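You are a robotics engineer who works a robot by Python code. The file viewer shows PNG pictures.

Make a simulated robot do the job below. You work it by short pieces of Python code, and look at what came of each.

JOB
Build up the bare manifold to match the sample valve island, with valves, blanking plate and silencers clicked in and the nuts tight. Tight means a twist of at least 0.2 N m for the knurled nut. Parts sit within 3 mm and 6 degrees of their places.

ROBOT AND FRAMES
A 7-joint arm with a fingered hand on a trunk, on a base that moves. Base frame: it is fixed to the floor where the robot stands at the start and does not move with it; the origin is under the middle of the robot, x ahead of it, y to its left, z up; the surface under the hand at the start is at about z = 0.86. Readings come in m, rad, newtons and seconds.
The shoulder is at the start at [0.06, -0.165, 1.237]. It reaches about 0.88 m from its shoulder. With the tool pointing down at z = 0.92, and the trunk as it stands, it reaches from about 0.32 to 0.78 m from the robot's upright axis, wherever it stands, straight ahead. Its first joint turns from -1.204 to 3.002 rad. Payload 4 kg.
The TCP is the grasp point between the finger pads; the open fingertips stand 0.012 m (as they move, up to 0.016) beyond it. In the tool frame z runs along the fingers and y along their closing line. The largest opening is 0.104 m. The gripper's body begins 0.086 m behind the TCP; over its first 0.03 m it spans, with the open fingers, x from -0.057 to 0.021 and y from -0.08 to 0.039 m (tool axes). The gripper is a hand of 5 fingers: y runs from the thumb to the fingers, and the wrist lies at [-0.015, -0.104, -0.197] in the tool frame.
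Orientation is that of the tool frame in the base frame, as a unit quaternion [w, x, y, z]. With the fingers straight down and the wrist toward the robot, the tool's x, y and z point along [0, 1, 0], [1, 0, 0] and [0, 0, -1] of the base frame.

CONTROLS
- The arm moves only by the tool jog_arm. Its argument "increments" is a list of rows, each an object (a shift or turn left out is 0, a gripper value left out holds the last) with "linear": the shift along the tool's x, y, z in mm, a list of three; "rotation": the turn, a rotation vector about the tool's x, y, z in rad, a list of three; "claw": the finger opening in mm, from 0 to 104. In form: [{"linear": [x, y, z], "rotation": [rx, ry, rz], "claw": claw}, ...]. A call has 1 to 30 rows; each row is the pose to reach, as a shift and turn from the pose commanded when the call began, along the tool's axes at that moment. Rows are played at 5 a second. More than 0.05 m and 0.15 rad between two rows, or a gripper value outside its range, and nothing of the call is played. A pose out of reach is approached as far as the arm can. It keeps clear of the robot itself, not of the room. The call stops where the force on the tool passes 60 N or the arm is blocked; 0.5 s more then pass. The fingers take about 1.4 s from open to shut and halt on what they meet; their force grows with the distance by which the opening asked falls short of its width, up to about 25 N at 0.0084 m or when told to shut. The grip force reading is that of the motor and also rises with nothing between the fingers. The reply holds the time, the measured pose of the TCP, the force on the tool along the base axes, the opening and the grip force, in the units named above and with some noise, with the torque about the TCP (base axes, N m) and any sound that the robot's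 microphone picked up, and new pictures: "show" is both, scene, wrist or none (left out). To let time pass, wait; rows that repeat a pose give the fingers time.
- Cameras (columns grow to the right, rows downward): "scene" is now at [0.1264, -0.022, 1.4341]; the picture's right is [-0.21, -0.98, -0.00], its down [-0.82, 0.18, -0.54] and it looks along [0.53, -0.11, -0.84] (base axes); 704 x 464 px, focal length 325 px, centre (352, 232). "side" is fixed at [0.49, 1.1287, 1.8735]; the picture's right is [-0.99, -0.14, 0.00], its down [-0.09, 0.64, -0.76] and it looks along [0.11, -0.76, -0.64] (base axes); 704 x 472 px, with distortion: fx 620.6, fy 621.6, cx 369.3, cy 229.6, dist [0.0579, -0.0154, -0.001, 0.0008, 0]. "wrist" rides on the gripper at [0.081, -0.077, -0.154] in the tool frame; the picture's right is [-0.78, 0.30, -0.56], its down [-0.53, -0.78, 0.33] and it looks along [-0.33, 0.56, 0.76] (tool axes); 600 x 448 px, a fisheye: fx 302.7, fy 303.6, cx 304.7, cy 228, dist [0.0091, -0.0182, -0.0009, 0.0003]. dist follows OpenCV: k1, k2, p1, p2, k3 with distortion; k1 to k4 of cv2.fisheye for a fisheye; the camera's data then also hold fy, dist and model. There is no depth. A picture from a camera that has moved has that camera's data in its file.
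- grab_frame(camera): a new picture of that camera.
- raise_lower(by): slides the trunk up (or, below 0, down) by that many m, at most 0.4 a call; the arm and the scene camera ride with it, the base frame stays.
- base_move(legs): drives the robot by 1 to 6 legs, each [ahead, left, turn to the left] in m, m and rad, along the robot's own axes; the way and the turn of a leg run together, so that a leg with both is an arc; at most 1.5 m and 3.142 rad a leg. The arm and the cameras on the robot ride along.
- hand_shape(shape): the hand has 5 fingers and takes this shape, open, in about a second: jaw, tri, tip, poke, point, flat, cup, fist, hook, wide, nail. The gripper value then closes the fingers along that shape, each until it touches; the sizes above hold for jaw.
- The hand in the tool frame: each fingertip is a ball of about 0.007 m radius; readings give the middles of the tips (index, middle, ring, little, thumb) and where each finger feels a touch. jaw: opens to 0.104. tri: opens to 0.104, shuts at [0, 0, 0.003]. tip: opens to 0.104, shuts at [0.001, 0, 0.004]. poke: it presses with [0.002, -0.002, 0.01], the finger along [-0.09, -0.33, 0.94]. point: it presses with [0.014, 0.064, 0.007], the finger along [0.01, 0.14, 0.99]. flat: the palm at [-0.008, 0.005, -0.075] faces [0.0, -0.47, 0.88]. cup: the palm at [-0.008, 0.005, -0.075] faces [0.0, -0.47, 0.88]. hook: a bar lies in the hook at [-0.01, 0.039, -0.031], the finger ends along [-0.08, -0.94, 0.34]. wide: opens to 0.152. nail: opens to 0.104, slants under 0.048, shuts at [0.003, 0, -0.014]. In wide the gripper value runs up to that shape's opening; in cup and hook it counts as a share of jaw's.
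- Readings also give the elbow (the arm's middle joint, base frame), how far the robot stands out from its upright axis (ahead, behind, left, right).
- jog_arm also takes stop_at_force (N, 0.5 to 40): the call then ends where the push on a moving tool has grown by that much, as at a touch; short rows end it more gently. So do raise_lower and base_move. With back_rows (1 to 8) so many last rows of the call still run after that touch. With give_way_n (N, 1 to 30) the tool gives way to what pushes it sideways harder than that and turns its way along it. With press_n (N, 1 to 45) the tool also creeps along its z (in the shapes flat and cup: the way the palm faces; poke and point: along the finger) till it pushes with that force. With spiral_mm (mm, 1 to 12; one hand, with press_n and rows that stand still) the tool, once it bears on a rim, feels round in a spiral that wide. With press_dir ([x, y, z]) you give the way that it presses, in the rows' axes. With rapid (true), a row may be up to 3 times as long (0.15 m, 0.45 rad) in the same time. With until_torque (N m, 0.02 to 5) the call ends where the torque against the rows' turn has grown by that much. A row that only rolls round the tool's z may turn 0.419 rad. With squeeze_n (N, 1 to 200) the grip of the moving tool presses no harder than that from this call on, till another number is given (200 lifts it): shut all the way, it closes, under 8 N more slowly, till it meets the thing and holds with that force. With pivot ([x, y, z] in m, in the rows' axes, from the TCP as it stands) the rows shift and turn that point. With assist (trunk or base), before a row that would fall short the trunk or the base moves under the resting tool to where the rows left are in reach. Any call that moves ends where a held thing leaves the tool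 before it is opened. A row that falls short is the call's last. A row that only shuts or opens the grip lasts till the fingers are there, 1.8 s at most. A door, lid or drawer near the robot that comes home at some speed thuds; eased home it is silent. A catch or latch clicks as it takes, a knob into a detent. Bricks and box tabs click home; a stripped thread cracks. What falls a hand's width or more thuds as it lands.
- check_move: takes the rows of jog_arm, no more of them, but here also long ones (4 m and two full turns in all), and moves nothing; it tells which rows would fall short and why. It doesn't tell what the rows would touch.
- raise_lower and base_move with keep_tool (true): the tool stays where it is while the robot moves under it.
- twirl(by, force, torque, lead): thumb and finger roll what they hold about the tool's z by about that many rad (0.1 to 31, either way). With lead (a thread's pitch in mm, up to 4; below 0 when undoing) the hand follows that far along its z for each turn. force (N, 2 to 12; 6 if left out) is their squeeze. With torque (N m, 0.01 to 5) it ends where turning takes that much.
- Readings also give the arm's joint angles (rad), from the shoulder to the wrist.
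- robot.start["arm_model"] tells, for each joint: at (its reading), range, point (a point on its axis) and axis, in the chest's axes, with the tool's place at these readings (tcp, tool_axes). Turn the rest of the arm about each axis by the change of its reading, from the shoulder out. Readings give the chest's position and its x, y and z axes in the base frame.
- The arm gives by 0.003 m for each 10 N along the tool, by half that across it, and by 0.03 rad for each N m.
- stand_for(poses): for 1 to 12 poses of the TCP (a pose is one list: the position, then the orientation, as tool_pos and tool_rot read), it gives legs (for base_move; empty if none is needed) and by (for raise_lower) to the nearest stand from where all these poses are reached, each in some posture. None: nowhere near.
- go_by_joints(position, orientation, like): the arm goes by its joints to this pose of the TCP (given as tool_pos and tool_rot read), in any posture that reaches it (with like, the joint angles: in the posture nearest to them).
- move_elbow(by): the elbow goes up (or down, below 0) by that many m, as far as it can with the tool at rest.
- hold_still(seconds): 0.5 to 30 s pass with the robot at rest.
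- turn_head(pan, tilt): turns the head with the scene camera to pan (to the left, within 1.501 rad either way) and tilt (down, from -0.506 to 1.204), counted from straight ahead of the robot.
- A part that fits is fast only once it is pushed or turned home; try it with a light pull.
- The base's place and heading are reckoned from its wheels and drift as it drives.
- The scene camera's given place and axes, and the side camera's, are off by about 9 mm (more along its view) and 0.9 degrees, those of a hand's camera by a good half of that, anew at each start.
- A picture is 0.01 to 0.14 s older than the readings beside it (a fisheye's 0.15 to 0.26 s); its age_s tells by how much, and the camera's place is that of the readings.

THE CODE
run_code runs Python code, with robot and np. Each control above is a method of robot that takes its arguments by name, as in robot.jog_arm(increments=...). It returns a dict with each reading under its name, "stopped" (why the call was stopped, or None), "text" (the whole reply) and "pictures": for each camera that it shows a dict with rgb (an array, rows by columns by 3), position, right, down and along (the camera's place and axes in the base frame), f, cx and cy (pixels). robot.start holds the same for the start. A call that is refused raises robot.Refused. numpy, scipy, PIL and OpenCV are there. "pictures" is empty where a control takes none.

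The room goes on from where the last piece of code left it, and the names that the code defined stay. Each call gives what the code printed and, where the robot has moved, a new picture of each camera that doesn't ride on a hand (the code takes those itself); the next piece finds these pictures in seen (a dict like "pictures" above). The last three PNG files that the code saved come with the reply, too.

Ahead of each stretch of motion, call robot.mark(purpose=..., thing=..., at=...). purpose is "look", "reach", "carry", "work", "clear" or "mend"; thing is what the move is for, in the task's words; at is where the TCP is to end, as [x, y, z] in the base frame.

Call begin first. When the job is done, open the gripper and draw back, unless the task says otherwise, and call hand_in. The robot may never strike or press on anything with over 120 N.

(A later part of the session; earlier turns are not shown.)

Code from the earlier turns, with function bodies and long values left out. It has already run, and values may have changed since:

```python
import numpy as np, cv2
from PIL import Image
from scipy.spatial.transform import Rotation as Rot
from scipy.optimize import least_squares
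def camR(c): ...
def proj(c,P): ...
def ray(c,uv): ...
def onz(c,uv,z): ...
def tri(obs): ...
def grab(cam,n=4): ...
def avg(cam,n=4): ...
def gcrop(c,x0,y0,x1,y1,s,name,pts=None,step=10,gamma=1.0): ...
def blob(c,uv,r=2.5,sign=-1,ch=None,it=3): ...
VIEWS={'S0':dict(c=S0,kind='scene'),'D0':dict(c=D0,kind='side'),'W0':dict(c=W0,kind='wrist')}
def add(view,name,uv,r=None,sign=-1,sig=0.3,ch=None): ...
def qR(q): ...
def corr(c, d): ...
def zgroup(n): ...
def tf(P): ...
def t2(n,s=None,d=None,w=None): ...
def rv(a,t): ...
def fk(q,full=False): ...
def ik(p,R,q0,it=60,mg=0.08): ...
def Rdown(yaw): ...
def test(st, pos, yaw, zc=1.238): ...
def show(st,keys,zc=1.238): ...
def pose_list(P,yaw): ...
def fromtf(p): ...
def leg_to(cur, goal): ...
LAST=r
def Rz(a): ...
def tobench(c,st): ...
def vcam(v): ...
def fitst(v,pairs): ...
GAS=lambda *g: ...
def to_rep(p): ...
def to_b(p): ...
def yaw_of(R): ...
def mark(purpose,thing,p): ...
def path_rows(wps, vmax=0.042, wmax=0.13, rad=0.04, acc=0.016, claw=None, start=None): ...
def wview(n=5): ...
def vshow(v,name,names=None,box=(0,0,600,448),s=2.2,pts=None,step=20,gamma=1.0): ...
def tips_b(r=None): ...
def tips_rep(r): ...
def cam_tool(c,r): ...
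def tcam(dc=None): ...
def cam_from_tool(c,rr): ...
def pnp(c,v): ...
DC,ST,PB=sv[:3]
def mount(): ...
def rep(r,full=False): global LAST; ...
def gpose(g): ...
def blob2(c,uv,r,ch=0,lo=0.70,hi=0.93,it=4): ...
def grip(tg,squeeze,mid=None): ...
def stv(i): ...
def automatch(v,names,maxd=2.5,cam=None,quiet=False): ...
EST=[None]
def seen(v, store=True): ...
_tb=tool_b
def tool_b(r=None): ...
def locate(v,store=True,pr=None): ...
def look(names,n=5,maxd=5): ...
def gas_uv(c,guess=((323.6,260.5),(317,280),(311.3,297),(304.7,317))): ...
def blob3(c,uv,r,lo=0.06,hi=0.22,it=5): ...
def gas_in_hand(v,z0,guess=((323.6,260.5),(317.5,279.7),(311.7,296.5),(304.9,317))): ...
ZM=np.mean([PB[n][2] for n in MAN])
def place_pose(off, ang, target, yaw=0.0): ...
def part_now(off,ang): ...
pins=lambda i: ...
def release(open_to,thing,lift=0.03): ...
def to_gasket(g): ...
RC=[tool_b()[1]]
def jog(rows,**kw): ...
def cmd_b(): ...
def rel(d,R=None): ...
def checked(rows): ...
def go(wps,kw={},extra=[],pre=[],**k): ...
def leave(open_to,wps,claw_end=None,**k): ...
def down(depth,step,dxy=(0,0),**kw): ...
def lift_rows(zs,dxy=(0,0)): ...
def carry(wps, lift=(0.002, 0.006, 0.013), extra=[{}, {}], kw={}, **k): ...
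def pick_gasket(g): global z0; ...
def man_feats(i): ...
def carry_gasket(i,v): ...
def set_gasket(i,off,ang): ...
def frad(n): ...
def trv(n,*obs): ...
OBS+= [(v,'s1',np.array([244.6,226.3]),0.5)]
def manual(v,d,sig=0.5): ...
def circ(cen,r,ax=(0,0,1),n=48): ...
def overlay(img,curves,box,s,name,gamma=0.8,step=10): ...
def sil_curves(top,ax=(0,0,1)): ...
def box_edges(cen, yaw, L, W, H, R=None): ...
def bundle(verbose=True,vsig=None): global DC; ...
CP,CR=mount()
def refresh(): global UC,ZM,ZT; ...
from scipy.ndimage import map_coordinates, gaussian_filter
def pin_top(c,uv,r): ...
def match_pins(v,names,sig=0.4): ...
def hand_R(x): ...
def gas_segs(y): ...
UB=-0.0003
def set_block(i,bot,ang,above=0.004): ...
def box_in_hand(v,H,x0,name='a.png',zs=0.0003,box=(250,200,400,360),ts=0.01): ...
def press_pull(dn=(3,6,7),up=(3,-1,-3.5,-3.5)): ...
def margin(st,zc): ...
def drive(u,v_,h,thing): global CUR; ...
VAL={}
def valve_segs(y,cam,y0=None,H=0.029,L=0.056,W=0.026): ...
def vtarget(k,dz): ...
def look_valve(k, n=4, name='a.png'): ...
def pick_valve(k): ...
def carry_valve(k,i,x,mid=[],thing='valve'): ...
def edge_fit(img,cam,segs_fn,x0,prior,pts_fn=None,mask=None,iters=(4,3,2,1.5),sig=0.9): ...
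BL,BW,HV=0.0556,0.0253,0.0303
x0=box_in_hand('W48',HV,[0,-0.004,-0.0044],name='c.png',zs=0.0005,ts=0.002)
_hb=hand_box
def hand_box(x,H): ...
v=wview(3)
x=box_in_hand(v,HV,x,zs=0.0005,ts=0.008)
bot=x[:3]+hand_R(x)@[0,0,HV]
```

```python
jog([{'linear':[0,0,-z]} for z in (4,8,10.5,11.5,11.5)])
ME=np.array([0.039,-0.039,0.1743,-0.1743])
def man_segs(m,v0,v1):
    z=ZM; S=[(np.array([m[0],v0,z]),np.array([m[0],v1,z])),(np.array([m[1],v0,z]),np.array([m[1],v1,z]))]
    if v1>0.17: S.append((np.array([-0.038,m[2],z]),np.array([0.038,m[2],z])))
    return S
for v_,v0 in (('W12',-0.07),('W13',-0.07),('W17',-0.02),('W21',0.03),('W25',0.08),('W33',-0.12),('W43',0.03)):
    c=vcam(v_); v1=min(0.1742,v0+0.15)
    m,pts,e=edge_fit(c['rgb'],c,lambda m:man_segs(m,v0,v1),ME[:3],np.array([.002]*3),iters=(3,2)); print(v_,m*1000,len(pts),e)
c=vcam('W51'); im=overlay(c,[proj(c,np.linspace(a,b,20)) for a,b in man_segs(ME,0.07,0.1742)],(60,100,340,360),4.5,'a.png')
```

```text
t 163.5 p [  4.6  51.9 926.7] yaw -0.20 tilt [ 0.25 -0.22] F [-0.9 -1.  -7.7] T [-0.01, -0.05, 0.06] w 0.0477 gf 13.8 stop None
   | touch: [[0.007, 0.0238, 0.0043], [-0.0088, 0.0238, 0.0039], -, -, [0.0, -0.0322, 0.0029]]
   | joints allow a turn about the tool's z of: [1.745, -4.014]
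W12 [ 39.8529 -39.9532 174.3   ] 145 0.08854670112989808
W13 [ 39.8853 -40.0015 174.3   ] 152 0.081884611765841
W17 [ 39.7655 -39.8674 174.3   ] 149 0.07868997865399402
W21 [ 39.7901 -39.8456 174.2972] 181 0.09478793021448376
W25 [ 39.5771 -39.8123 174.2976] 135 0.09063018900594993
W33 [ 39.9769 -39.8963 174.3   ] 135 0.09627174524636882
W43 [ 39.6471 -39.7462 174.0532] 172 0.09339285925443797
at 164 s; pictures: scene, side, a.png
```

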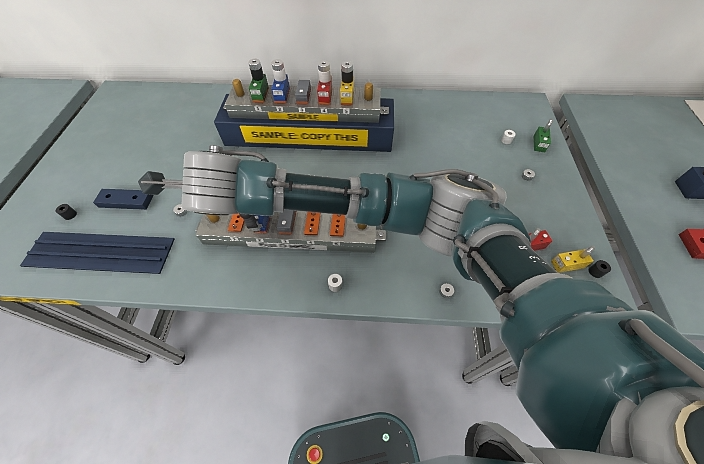

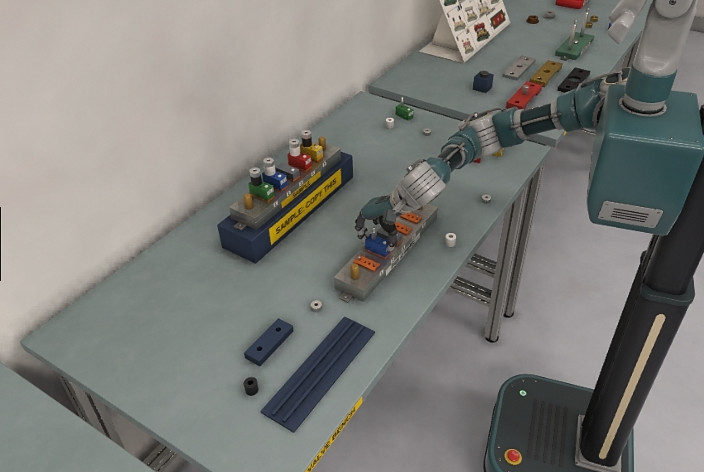

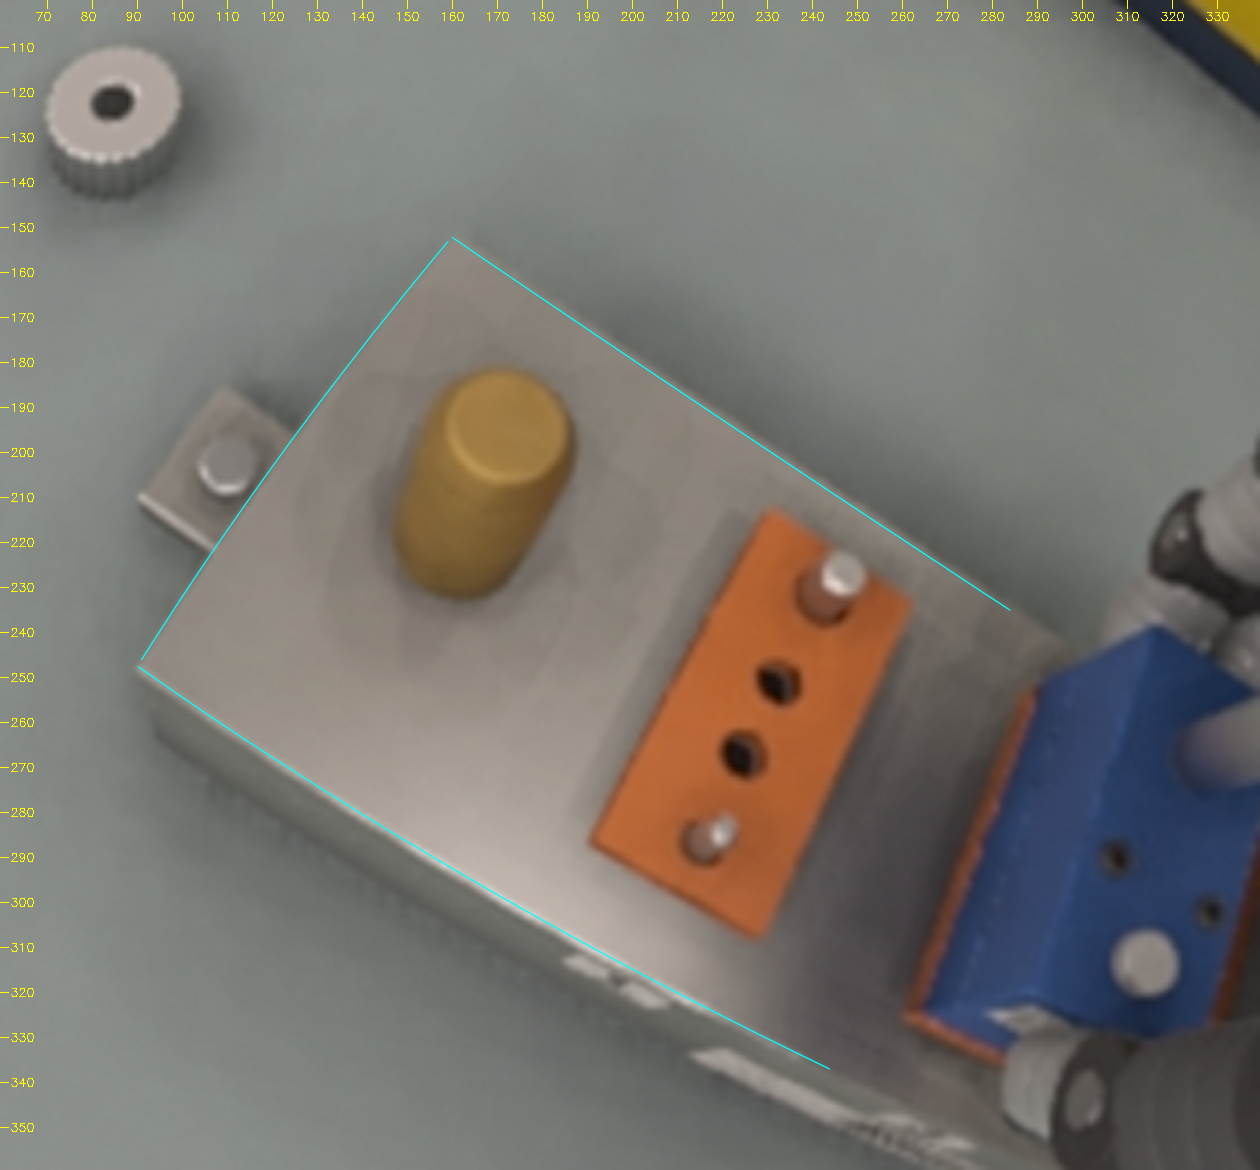

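```python
ME=np.array([0.0398,-0.03985,0.1742])
def locate2(v,v0,v1=0.1742,store=True,name=None,extra_segs=[]):
    V=VIEWS[v]; ob=[o for o in OBS if o[0]==v]; P=np.array([PB[o[1]] for o in ob]).reshape(-1,3); uv=np.array([o[2] for o in ob]).reshape(-1,2); sg=np.array([o[3] for o in ob])[:,None]*0.6
    ident=dict(V['c']); ident['position']=np.zeros(3); ident['right'],ident['down'],ident['along']=np.eye(3)
    S0_=[]
    for a,b in man_segs(ME,v0,v1)+extra_segs:
        t=np.linspace(0,1,4); S0_+=[(a+(b-a)*t[i],a+(b-a)*t[i+1]) for i in range(3)]
    SA=np.array(S0_); memo={}
    def camd(d): return tobench(corr(V['c'],DC['wrist']+d),ST[V['st']])
    def segs(d):
        c=camd(d); return (SA-c['position'])@camR(c)
    pf=(lambda d:((proj(camd(d),P)-uv)/sg).ravel()) if len(ob) else None
    d0=V['d'].copy(); pr=np.array([.002]*3+[.0015]*3)
    d,pts,e=edge_fit(V['c']['rgb'],ident,lambda y:segs(y+np.r_[d0[:3],0,0,0]),np.zeros(6),pr,pts_fn=(lambda y:pf(y+np.r_[d0[:3],0,0,0])) if pf else None,iters=(3,2,1.5),sig=0.8)
    V['d']=d+np.r_[d0[:3],0,0,0]
    c=vcam(v); tc=tcam(); R=camR(c)@camR(tc).T; p=c['position']-R@tc['position']
    er=proj(c,P)-uv if len(ob) else np.zeros(1)
    print(v,'seen2',np.round(p*1000,1),'yaw %.2f'%np.degrees(yaw_of(R)),'tilt',np.round(np.degrees(R[:2,2]),2),'edge %.2f n %d'%(e,len(pts)),'pts %.2f'%np.sqrt((er**2).mean()),'d',np.round(V['d']*1000,1))
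    if store: EST[0]=(LAST,p,R)
    if name: overlay(c,[proj(c,np.linspace(a,b,8)) for a,b in S0_]+[proj(c,circ(q,0.001)) for q in P],(60,100,400,380),3.6,name,step=20)
    return p,R
for v_ in ('W49','W50','W51'):
    OBS[:]=[o for o in OBS if not(o[0]==v_ and o[1]=='cRL')]
    p,R=locate2(v_,0.075,store=False)
    x=box_in_hand(v_,HV,x0,zs=0.0003,ts=0.008); bot=x[:3]+hand_R(x)@[0,0,HV]; print('   ',np.round((p+R@bot-[UB,stv(2),ZM+0.005])*1000,2))
p,R=locate2('W45',0.03,store=False); x=box_in_hand('W45',0.018,[0,-0.003,-0.0025],zs=0.0003,ts=0.008); print(np.round((p+R@(x[:3]+hand_R(x)@[0,0,0.018])-[UB,stv(3),ZM+0.005])*1000,2))
```

```text
W49 seen2 [  1.2  50.2 939.7] yaw 0.10 tilt [-0.16  0.1 ] edge 0.13 n 125 pts 0.23 d [ 2.2 -0.4  0.5 -0.4 -0.3 -0.5]
box in hand [-0.45 -3.34 -4.68] yaw 0.27 tilt [-0.    0.77] n 97 med 0.22
    [-1.88  0.15 13.8 ]
W50 seen2 [  4.3  49.4 925.8] yaw -0.30 tilt [ 0.3  -0.18] edge 0.11 n 133 pts 0.21 d [ 2.1  0.4  0.8 -0.2  0.1  0.2]
box in hand [-0.43 -3.26 -4.64] yaw 0.53 tilt [-0.07  0.4 ] n 95 med 0.18
    [ 1.51 -0.96 -0.12]
W51 seen2 [  4.2  49.8 923.8] yaw -0.43 tilt [ 0.32 -0.09] edge 0.10 n 137 pts 0.14 d [ 1.5 -0.3  1.4  0.2  0.2 -0.3]
box in hand [-1.19 -3.14 -4.69] yaw 0.82 tilt [-0.04  0.18] n 96 med 0.19
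    [ 1.56 -1.39 -2.06]
W45 seen2 [  2.7   1.  916.9] yaw 0.23 tilt [-0.07  0.14] edge 0.08 n 177 pts 0.16 d [-0.2 -0.6  0.5 -0.6 -0.2  0.6]
box in hand [-0.45 -3.28 -2.32] yaw -0.39 tilt [-0.   -0.14] n 94 med 0.52
[-0.27  0.41  0.93]
at 164 s; pictures: a.png
```

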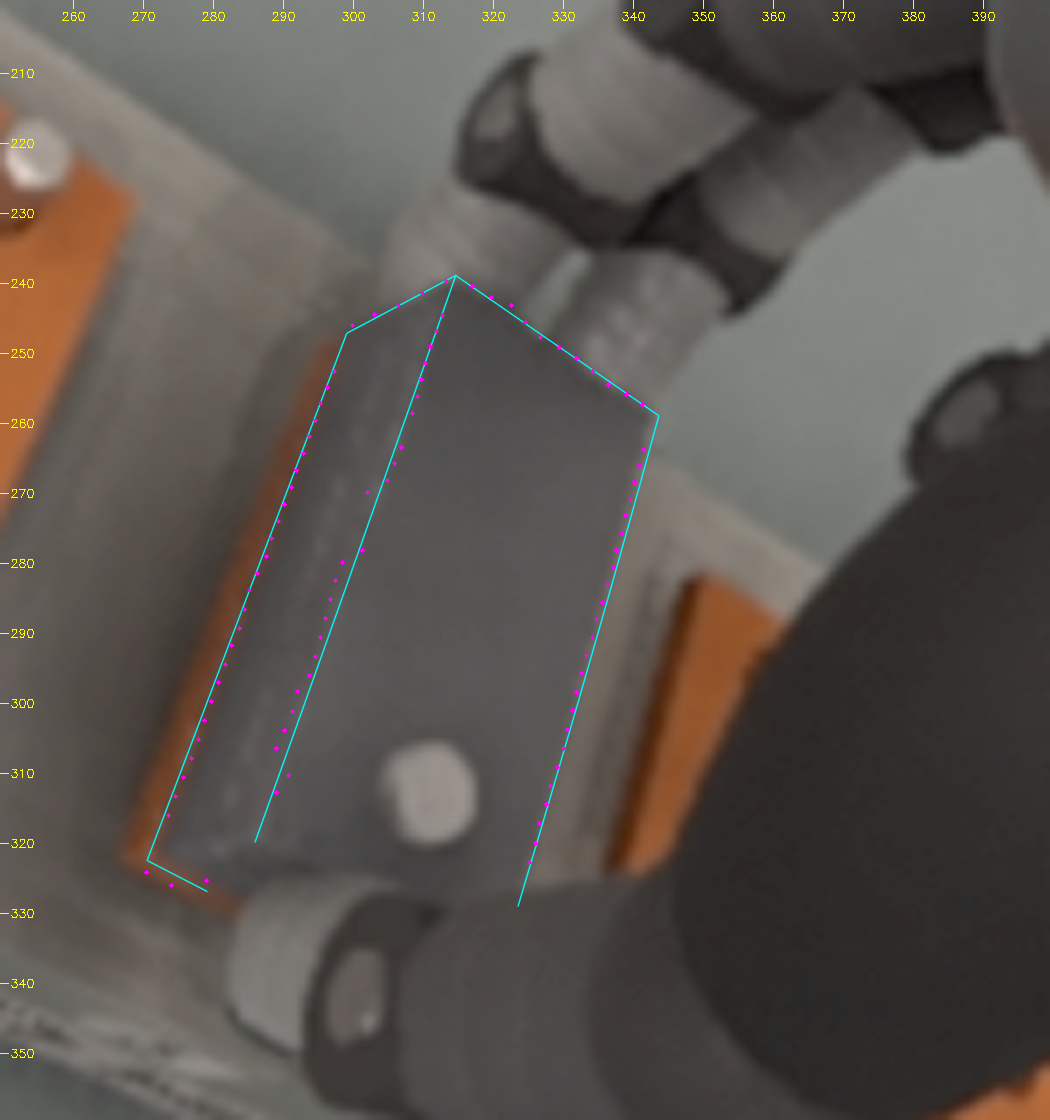

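```python
BL,BW,HV=0.0552,0.025,0.030
for v_ in ('W49','W50','W51'):
    p,R=locate2(v_,0.075,store=False)
    x=box_in_hand(v_,HV,[0,-0.004,-0.0063],zs=0.0005,ts=0.008); bot=x[:3]+hand_R(x)@[0,0,HV]; print('   ',np.round((p+R@bot-[UB,stv(2),ZM+0.005])*1000,2))
_vs=valve_segs
def valve_segs(y,cam,y0=None,H=0.030,L=0.0552,W=0.025): return _vs(y,cam,y0,H,L,W)
def look_valve(k,n=4,name='a.png'):
    v=wview(n); c=vcam(v); y0=VAL[k].copy(); segs=lambda y:valve_segs(y,c,y0)
    y,pts,e=edge_fit(c['rgb'],c,segs,y0,np.array([.003,.003,.05,.0007]),iters=(6,4,2,1.5))
    tc=tcam(); R=camR(c)@camR(tc).T; p=c['position']-R@tc['position']
    p=p-np.r_[y[:2]-y0[:2],y[3]-y0[3]]; VAL[k][2]=y[2]; EST[0]=(LAST,p,R)
    print(k,'offset',np.round((y-y0)*1000,1),'e %.2f'%e,'n',len(pts),'hand',np.round(p*1000,1))
    overlay(c,[proj(c,np.linspace(a,b,5)) for a,b in segs(y)],(220,190,390,370),6,name,gamma=0.8); return v
p,R=tool_b(); a=VAL['G'][2]; tg=vtarget('G',0.020); mark('reach','green valve',vtarget('G',-0.005))
wps=[(np.r_[p[:2],1.0],0,0.02),((0.07,-0.3,1.0),a,0.1),(np.r_[tg[:2],0.985],a,0.03),(tg+[0,0,0.03],a,0.01),(tg,a)]
rows=path_rows(wps,start=cmd_b(),acc=0.011); print(len(rows)); print(robot.check_move(increments=rows)['text'])
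rows=path_rows(wps[:-1]+[(vtarget('G',-0.007),a)],start=cmd_b(),acc=0.011); print(len(rows)); print(robot.check_move(increments=rows)['text'])
```

```text
W49 seen2 [  1.2  50.2 939.7] yaw 0.10 tilt [-0.16  0.1 ] edge 0.13 n 125 pts 0.23 d [ 2.2 -0.4  0.5 -0.4 -0.3 -0.5]
box in hand [ 0.6  -4.37 -6.42] yaw 0.25 tilt [-0.01  0.72] n 98 med 0.21
    [-2.9   1.16 15.83]
W50 seen2 [  4.3  49.4 925.8] yaw -0.30 tilt [ 0.3  -0.18] edge 0.11 n 133 pts 0.21 d [ 2.1  0.4  0.8 -0.3  0.1  0.2]
box in hand [ 0.53 -4.14 -6.25] yaw 0.48 tilt [-0.06  0.38] n 95 med 0.18
    [0.61 0.   1.78]
W51 seen2 [  4.2  49.8 923.8] yaw -0.43 tilt [ 0.32 -0.09] edge 0.10 n 137 pts 0.14 d [ 1.5 -0.3  1.4  0.2  0.2 -0.3]
box in hand [-0.18 -4.05 -6.33] yaw 0.78 tilt [-0.02  0.15] n 95 med 0.19
    [ 0.65 -0.4  -0.11]
24
every row is in reach
fingertips at the last pose, as now bent (base frame): [[0.649, -0.646, 0.911], [0.639, -0.661, 0.911], [0.603, -0.653, 0.981], [0.594, -0.662, 0.986], [0.592, -0.614, 0.912]]
25
every row is in reach
fingertips at the last pose, as now bent (base frame): [[0.649, -0.647, 0.884], [0.639, -0.661, 0.884], [0.603, -0.653, 0.954], [0.595, -0.662, 0.959], [0.592, -0.614, 0.885]]
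at 164 s; pictures: scene, side, a.png
```

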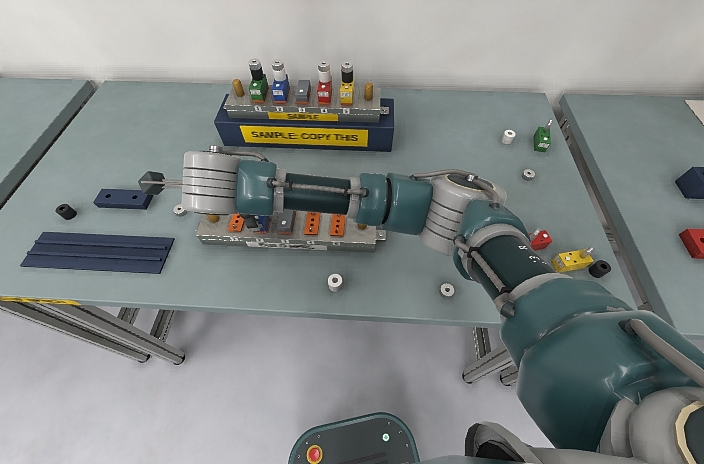

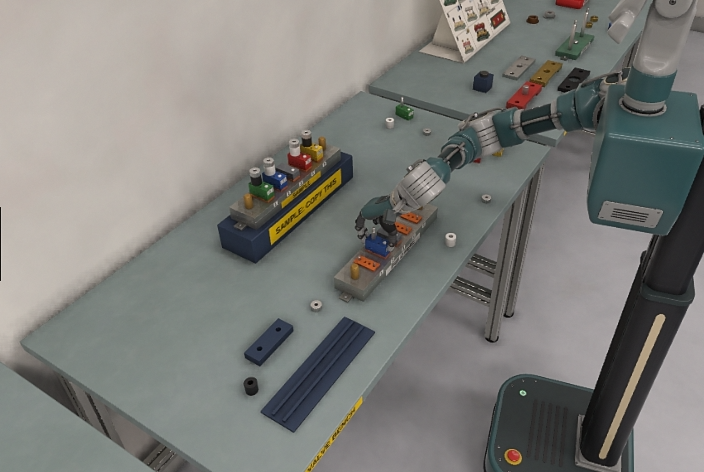

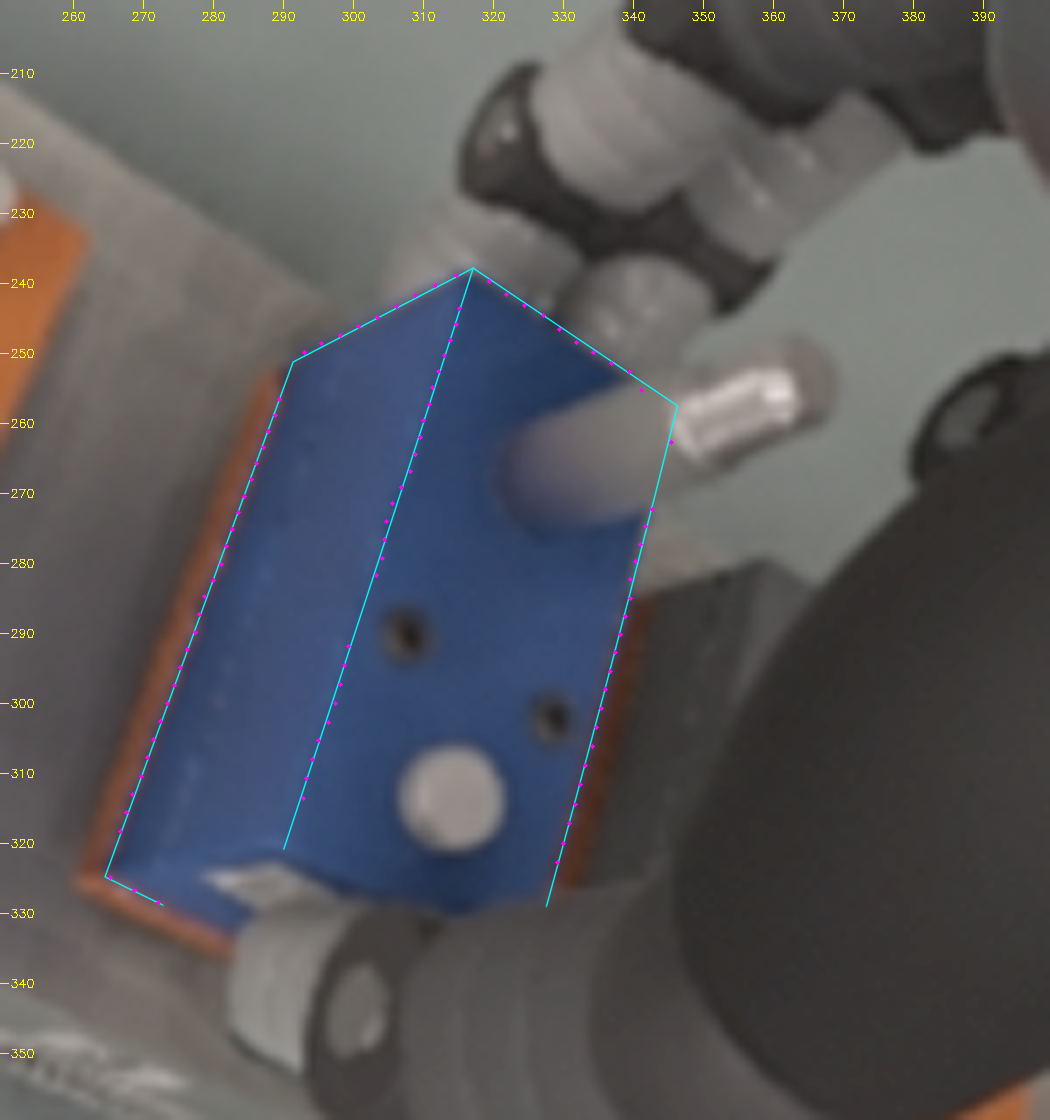

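```python
UB=0.0002
leave(68,wps,claw_end=72,acc=0.011)
v=look_valve('G')
```

```text
t 171.5 p [ 294.2 -577.4  916.6] yaw -11.67 tilt [0.34 0.02] F [-0.2  0.   0.2] T [-0.01, -0.05, 0.02] w 0.0728 gf 0.0 stop None
   | mean force: [0.04, 0.04, 0.17]
   | joints allow a turn about the tool's z of: [0.873, -0.175]
G offset [-0.   0.1  7.6  0.5] e 0.18 n 101 hand [ 295.3 -578.1  915. ]
at 172 s; pictures: scene, side, a.png
```

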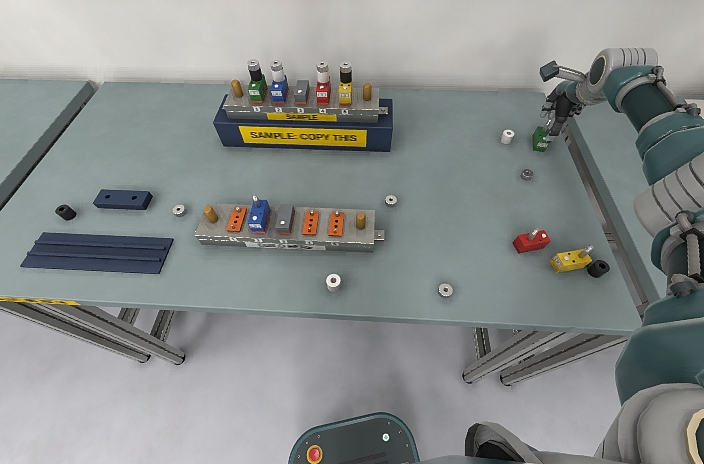

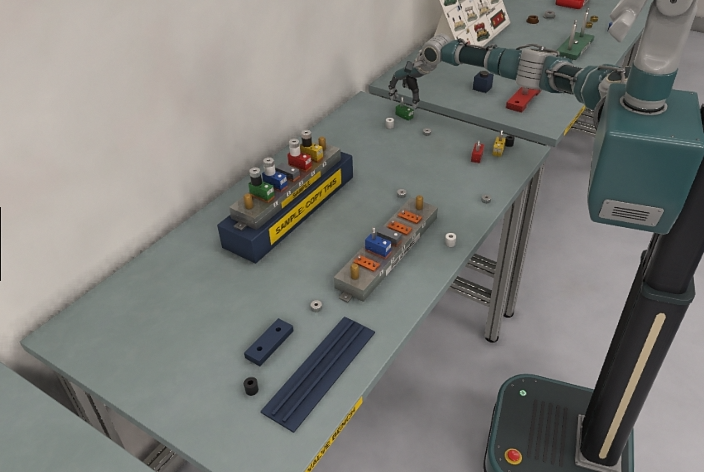

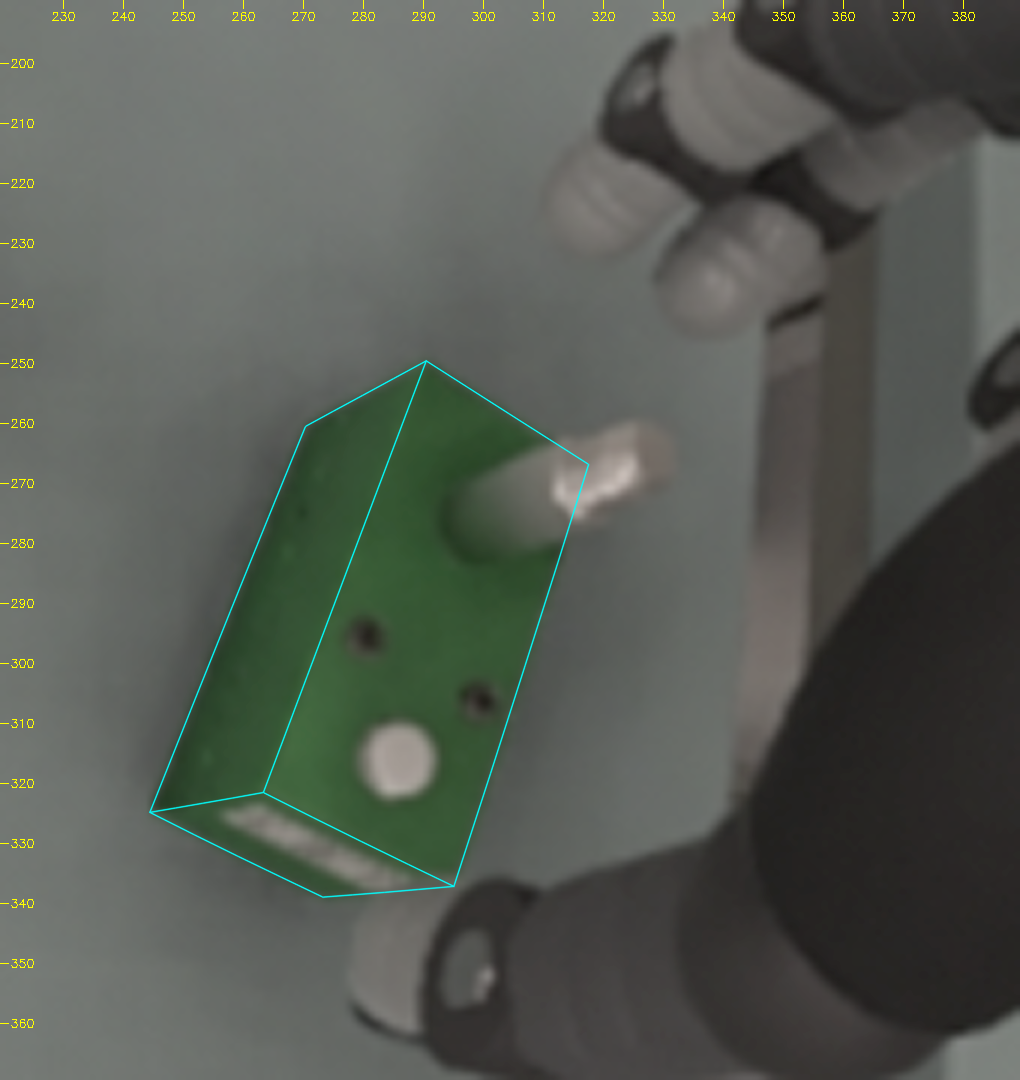

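```python
c=vcam('W46'); tc=tcam(); Rh=camR(c)@camR(tc).T; ph=c['position']-Rh@tc['position']
ft=np.array(VIEWS['W46']['r']['fingertips']); T_=ph+ft@Rh.T
cs,cd=vcam('S3'),vcam('D3')
a_=gcrop(cs,595,195,665,255,11,None,proj(cs,T_),gamma=0.6); b_=gcrop(cd,470,85,530,145,11,None,proj(cd,T_),gamma=0.6)
Image.fromarray(np.hstack([a_,b_])).save('a.png')
```

```text
at 172 s; pictures: a.png
```

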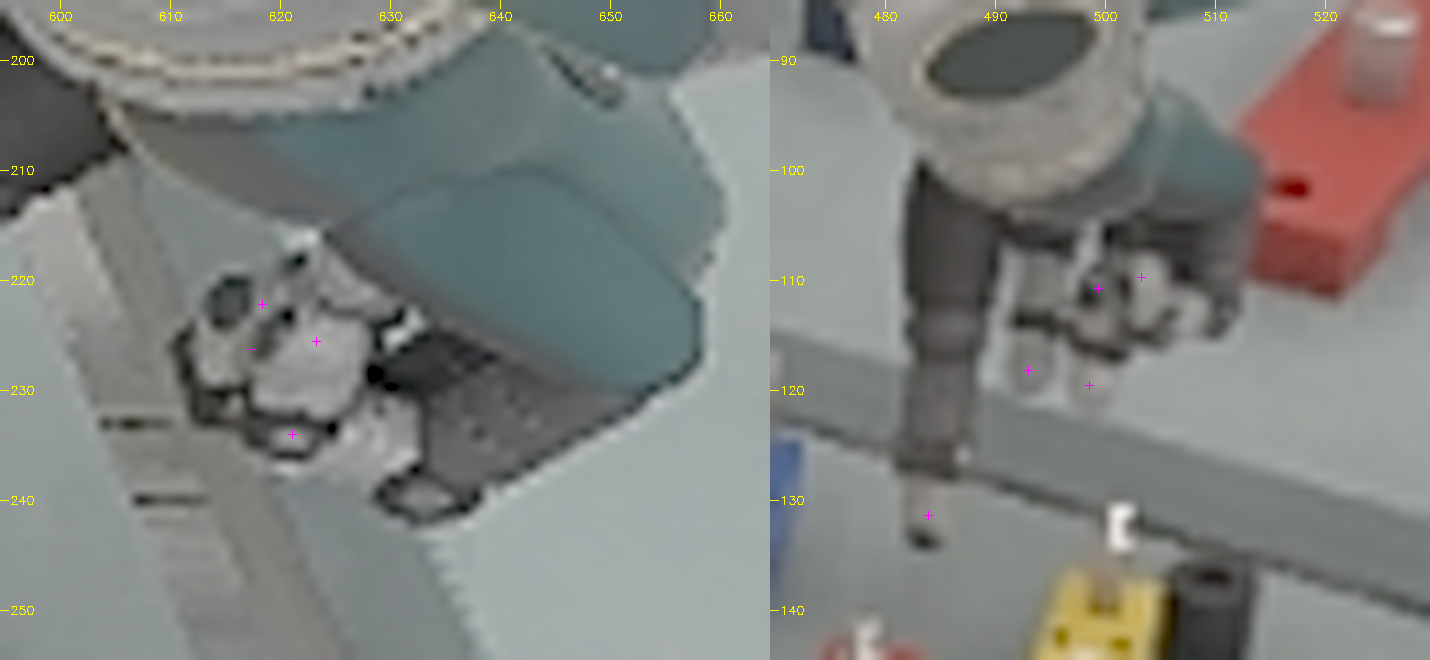

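```python
for n,s_,d_ in (('little DIP',(621,234.5),(505.5,114.5)),('little PIP',(633.5,239.7),(511,113.5))):
    P,e=tri([(cs,np.array(s_)),(cd,np.array(d_))]); print(n,np.round((P-ph)@Rh*1000,1),e)
```

```text
little DIP [-44.1  -4.7 -47.1] [array([ 0. , -0.1]), array([0. , 0.1])]
little PIP [-53.3  13.6 -44.9] [array([-0.1,  0.4]), array([-0.1, -0.2])]
at 172 s; pictures: none, as the robot has not moved
```

```python
TILT=[np.eye(3)]; CP0,CR0=CP.copy(),CR.copy()
def set_tilt(deg):
    global CP,CR
    Tn=Rot.from_rotvec([0,np.radians(deg),0]).as_matrix(); To=TILT[0]
    RC[0]=RC[0]@To@Tn.T
    if EST[0] is not None: EST[0]=(EST[0][0],EST[0][1],EST[0][2]@To@Tn.T)
    TILT[0]=Tn; CP,CR=Tn@CP0,Tn@CR0
def conv(rows):
    out=[]
    for r_ in rows:
        o=dict(r_)
        for k in('linear','rotation'):
            if k in o: o[k]=[float(t) for t in TILT[0].T@np.array(o[k],float)]
        out.append(o)
    return out
def checked(rows):
    c=robot.check_move(increments=conv(rows))
    if not c['text'].startswith('every row is in reach'): print('CHECK',c['text']); raise RuntimeError('reach')
    return rows
def jog(rows,**kw):
    r=robot.jog_arm(increments=conv(rows),**kw); rep(r)
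    Rm=_tb()[1]
    if r['stopped'] or kw.get('give_way_n'): RC[0]=Rm
    else:
        Rp=RC[0]@Rot.from_rotvec(rows[-1].get('rotation',[0,0,0])).as_matrix()
        e=Rot.from_matrix(Rp.T@Rm).as_rotvec()
        k=0.4 if (np.linalg.norm(r['force'])<2.0 and np.linalg.norm(r['ft_torque'])<0.07) else 0.0
        if np.linalg.norm(e)>0.03: k=1
        RC[0]=Rp@Rot.from_rotvec(k*e).as_matrix()
    return r
set_tilt(-8)
print('little PIP in upright frame',TILT[0]@np.array([-0.047,0.0136,-0.045]),'tips',np.array(LAST['fingertips'])[[0,1,4]]@TILT[0].T)
a=VAL['G'][2]; tg=vtarget('G',-0.0035)+Rz(a)@[0,0.0005,0]
rows=path_rows([(tg+[0,0,0.016],a,0.005),(tg,a)],start=cmd_b(),vmax=0.009,wmax=0.06,acc=0.006); checked(rows); print(len(rows))
```

```text
little PIP in upright frame [-0.0403  0.0136 -0.0511] tips [[ 0.0082  0.0427  0.0055]
 [-0.0095  0.0428  0.0024]
 [-0.0005 -0.0437  0.0034]]
6
at 172 s; pictures: scene, side
```

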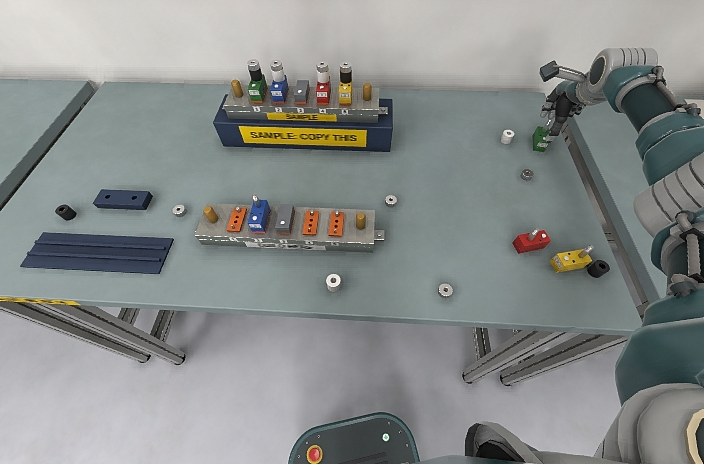

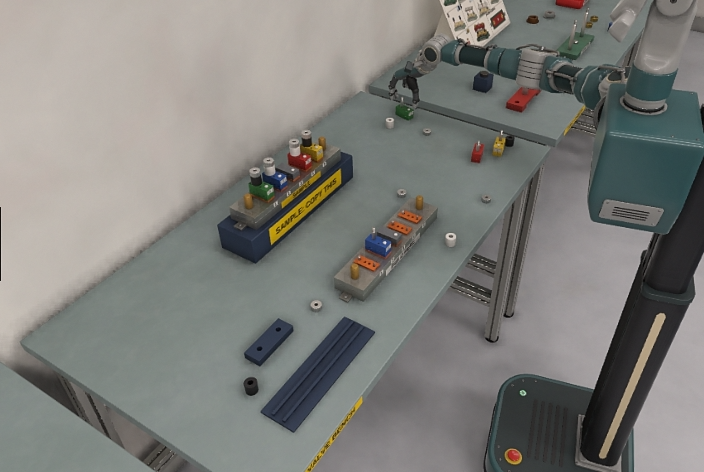

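```python
tp=np.array([0.004,stv(1),ZM+0.03])
checked(path_rows([(tg,a),(np.r_[tg[:2],0.97],a),((0.06,-0.3,1.01),0),(np.r_[tp[:2],1.01],0),(tp,0)],start=cmd_b(),vmax=0.08,wmax=0.2,acc=0.05))
go([(tg+[0,0,0.014],a,0.005),(tg,a)],vmax=0.009,wmax=0.06,acc=0.006,extra=[{'claw':63},{'claw':0}],kw=dict(squeeze_n=14))
assert 0.046<LAST['width']<0.057
v=wview(4); c=vcam(v); tc=tcam(); ph=c['position']-camR(c)@camR(tc).T@tc['position']; print('hand by camera',ph)
x0=box_in_hand(v,HV,[-0.0005,-0.004,ph[2]-VAL['G'][3]],name='c.png',zs=0.0007,ts=0.003)
```

```text
t 174.3 p [ 297.2 -577.9  885.9] yaw -11.74 tilt [-0.06  0.06] F [0.1 0.  0.6] T [-0.03, 0.04, 0.0] w 0.0503 gf 14.1 stop None
   | mean force: [-0.25, 0.04, -0.18]
   | touch: [[0.0087, 0.0294, 0.004], [-0.0079, 0.0287, 0.0045], -, -, [-0.0004, -0.0267, 0.0023]]
   | joints allow a turn about the tool's z of: [0.698, -0.175]
hand by camera [ 0.2964 -0.578   0.8864]
box in hand [ 0.13 -2.66 -3.23] yaw -0.83 tilt [-0.    0.06] n 70 med 0.14
at 174 s; pictures: scene, side, c.png
```

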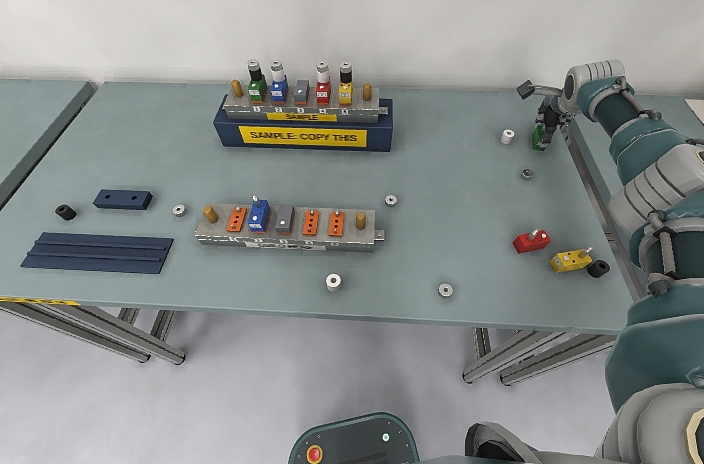

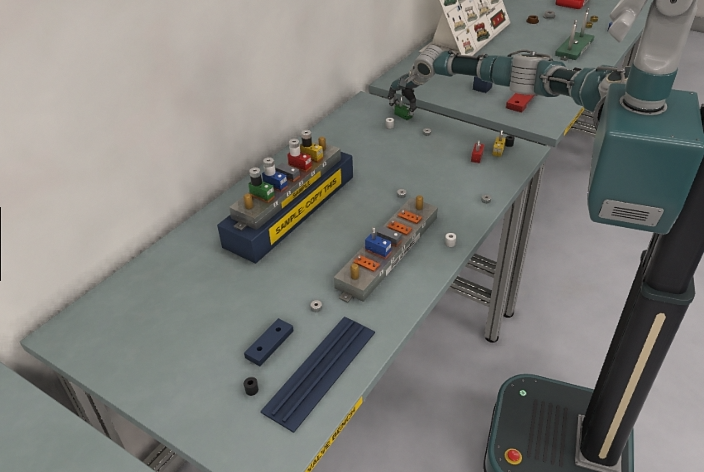

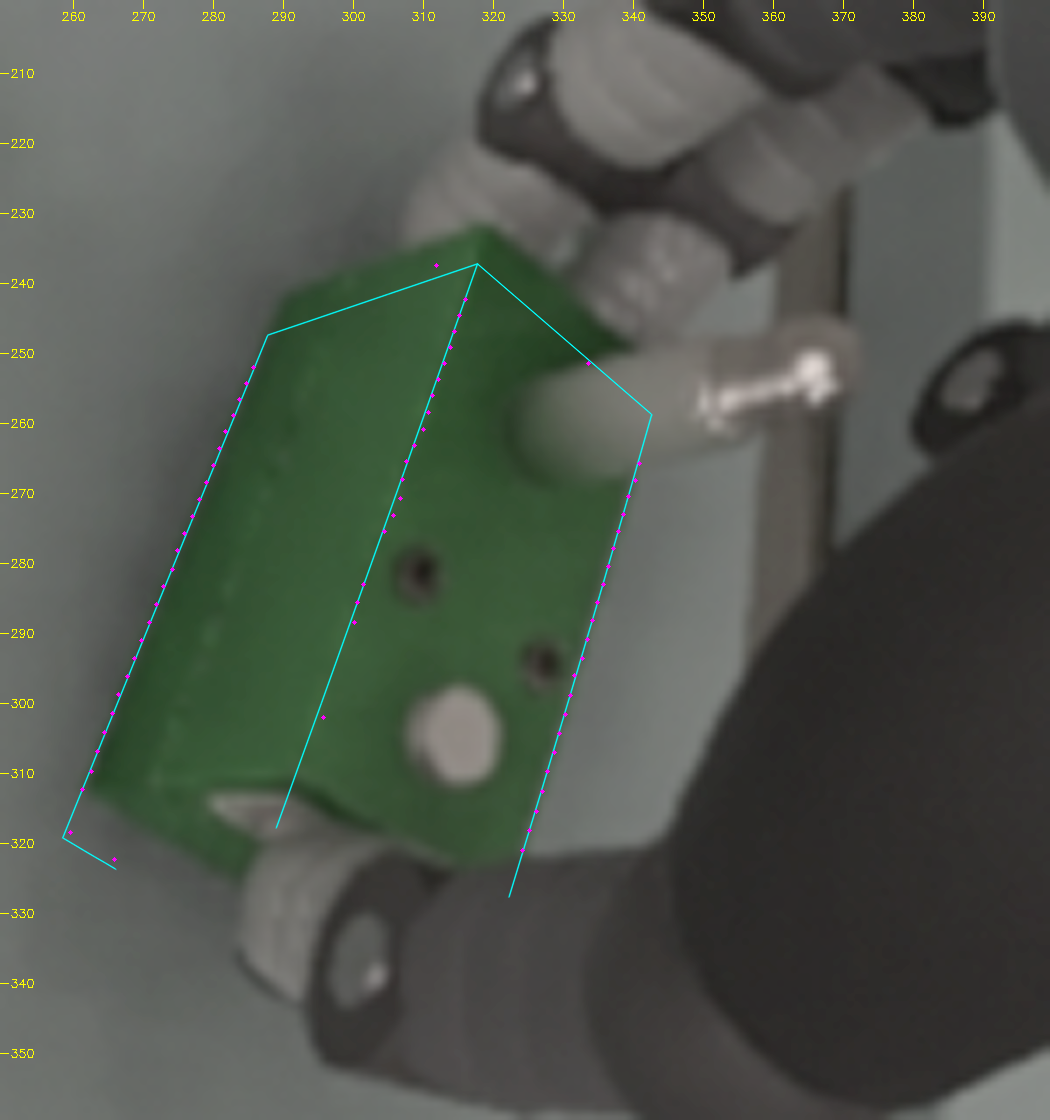

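```python
def touch_mid():
    import re
    l=[t for t in LAST['text'].split('\n') if t.startswith('touch')][0]
    g=[np.array([float(u) for u in m.split(',')]) for m in re.findall(r'\[([-\d\., ]+)\]',l)]
    return (np.mean([t[1] for t in g[:-1]])+g[-1][1])/2
print(touch_mid())
x0=box_in_hand(v,HV,[0.0001,touch_mid(),ph[2]-VAL['G'][3]],name='c.png',zs=0.0007,ts=0.003)
p,R=tool_b(); bot=x0[:3]+[0,0,HV]; tp,tR=place_pose(bot,0,(UB,stv(1),ZM+0.0135+0.008))
mark('carry','green valve',tp-[0,0,0.0165])
carry([(np.r_[p[:2],0.975],yaw_of(R),0.04),((0.06,-0.3,1.012),0,0.1),(np.r_[tp[:2],1.012],tR,0.025),(tp,tR)],acc=0.013,vmax=0.046,lift=(0.003,0.010))
v=wview(5); locate2(v,0.125,name='b.png')
x=box_in_hand(v,HV,x0,zs=0.0003,ts=0.008); bot=x[:3]+hand_R(x)@[0,0,HV]; print(bot,part_now(bot,x[3]),UB,stv(1))
```

```text
0.001174999999999999
box in hand [ 0.18  2.18 -3.35] yaw -0.64 tilt [-0.01  0.07] n 88 med 0.13
t 180.6 p [ -3.7  99.5 940.2] yaw 0.11 tilt [-0.02  0.01] F [-0.7 -0.2 -0.9] T [-0.01, -0.02, 0.04] w 0.0499 gf 13.8 stop None
   | mean force: [-0.04, 0.0, -1.04]
   | touch: [[0.0075, 0.029, 0.0043], [-0.0089, 0.0286, 0.0043], -, -, [-0.0002, -0.0266, 0.0026]]
   | joints allow a turn about the tool's z of: [1.047, -2.793]
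W54 seen2 [ -4.1  99.5 940.4] yaw 0.09 tilt [-0.02  0.01] edge 0.09 n 77 pts 0.00 d [ 0.9  0.5 -0.  -0.3  0.2  0.4]
box in hand [-0.16  1.23 -3.49] yaw 0.57 tilt [-0.02  0.31] n 95 med 0.18
[0.     0.0012 0.0265] (array([-0.0029,  0.0995,  0.9139]), np.float64(0.6604152626031535)) 0.0002 0.09988441275331122
at 181 s; pictures: scene, side, c.png, b.png, a.png
```

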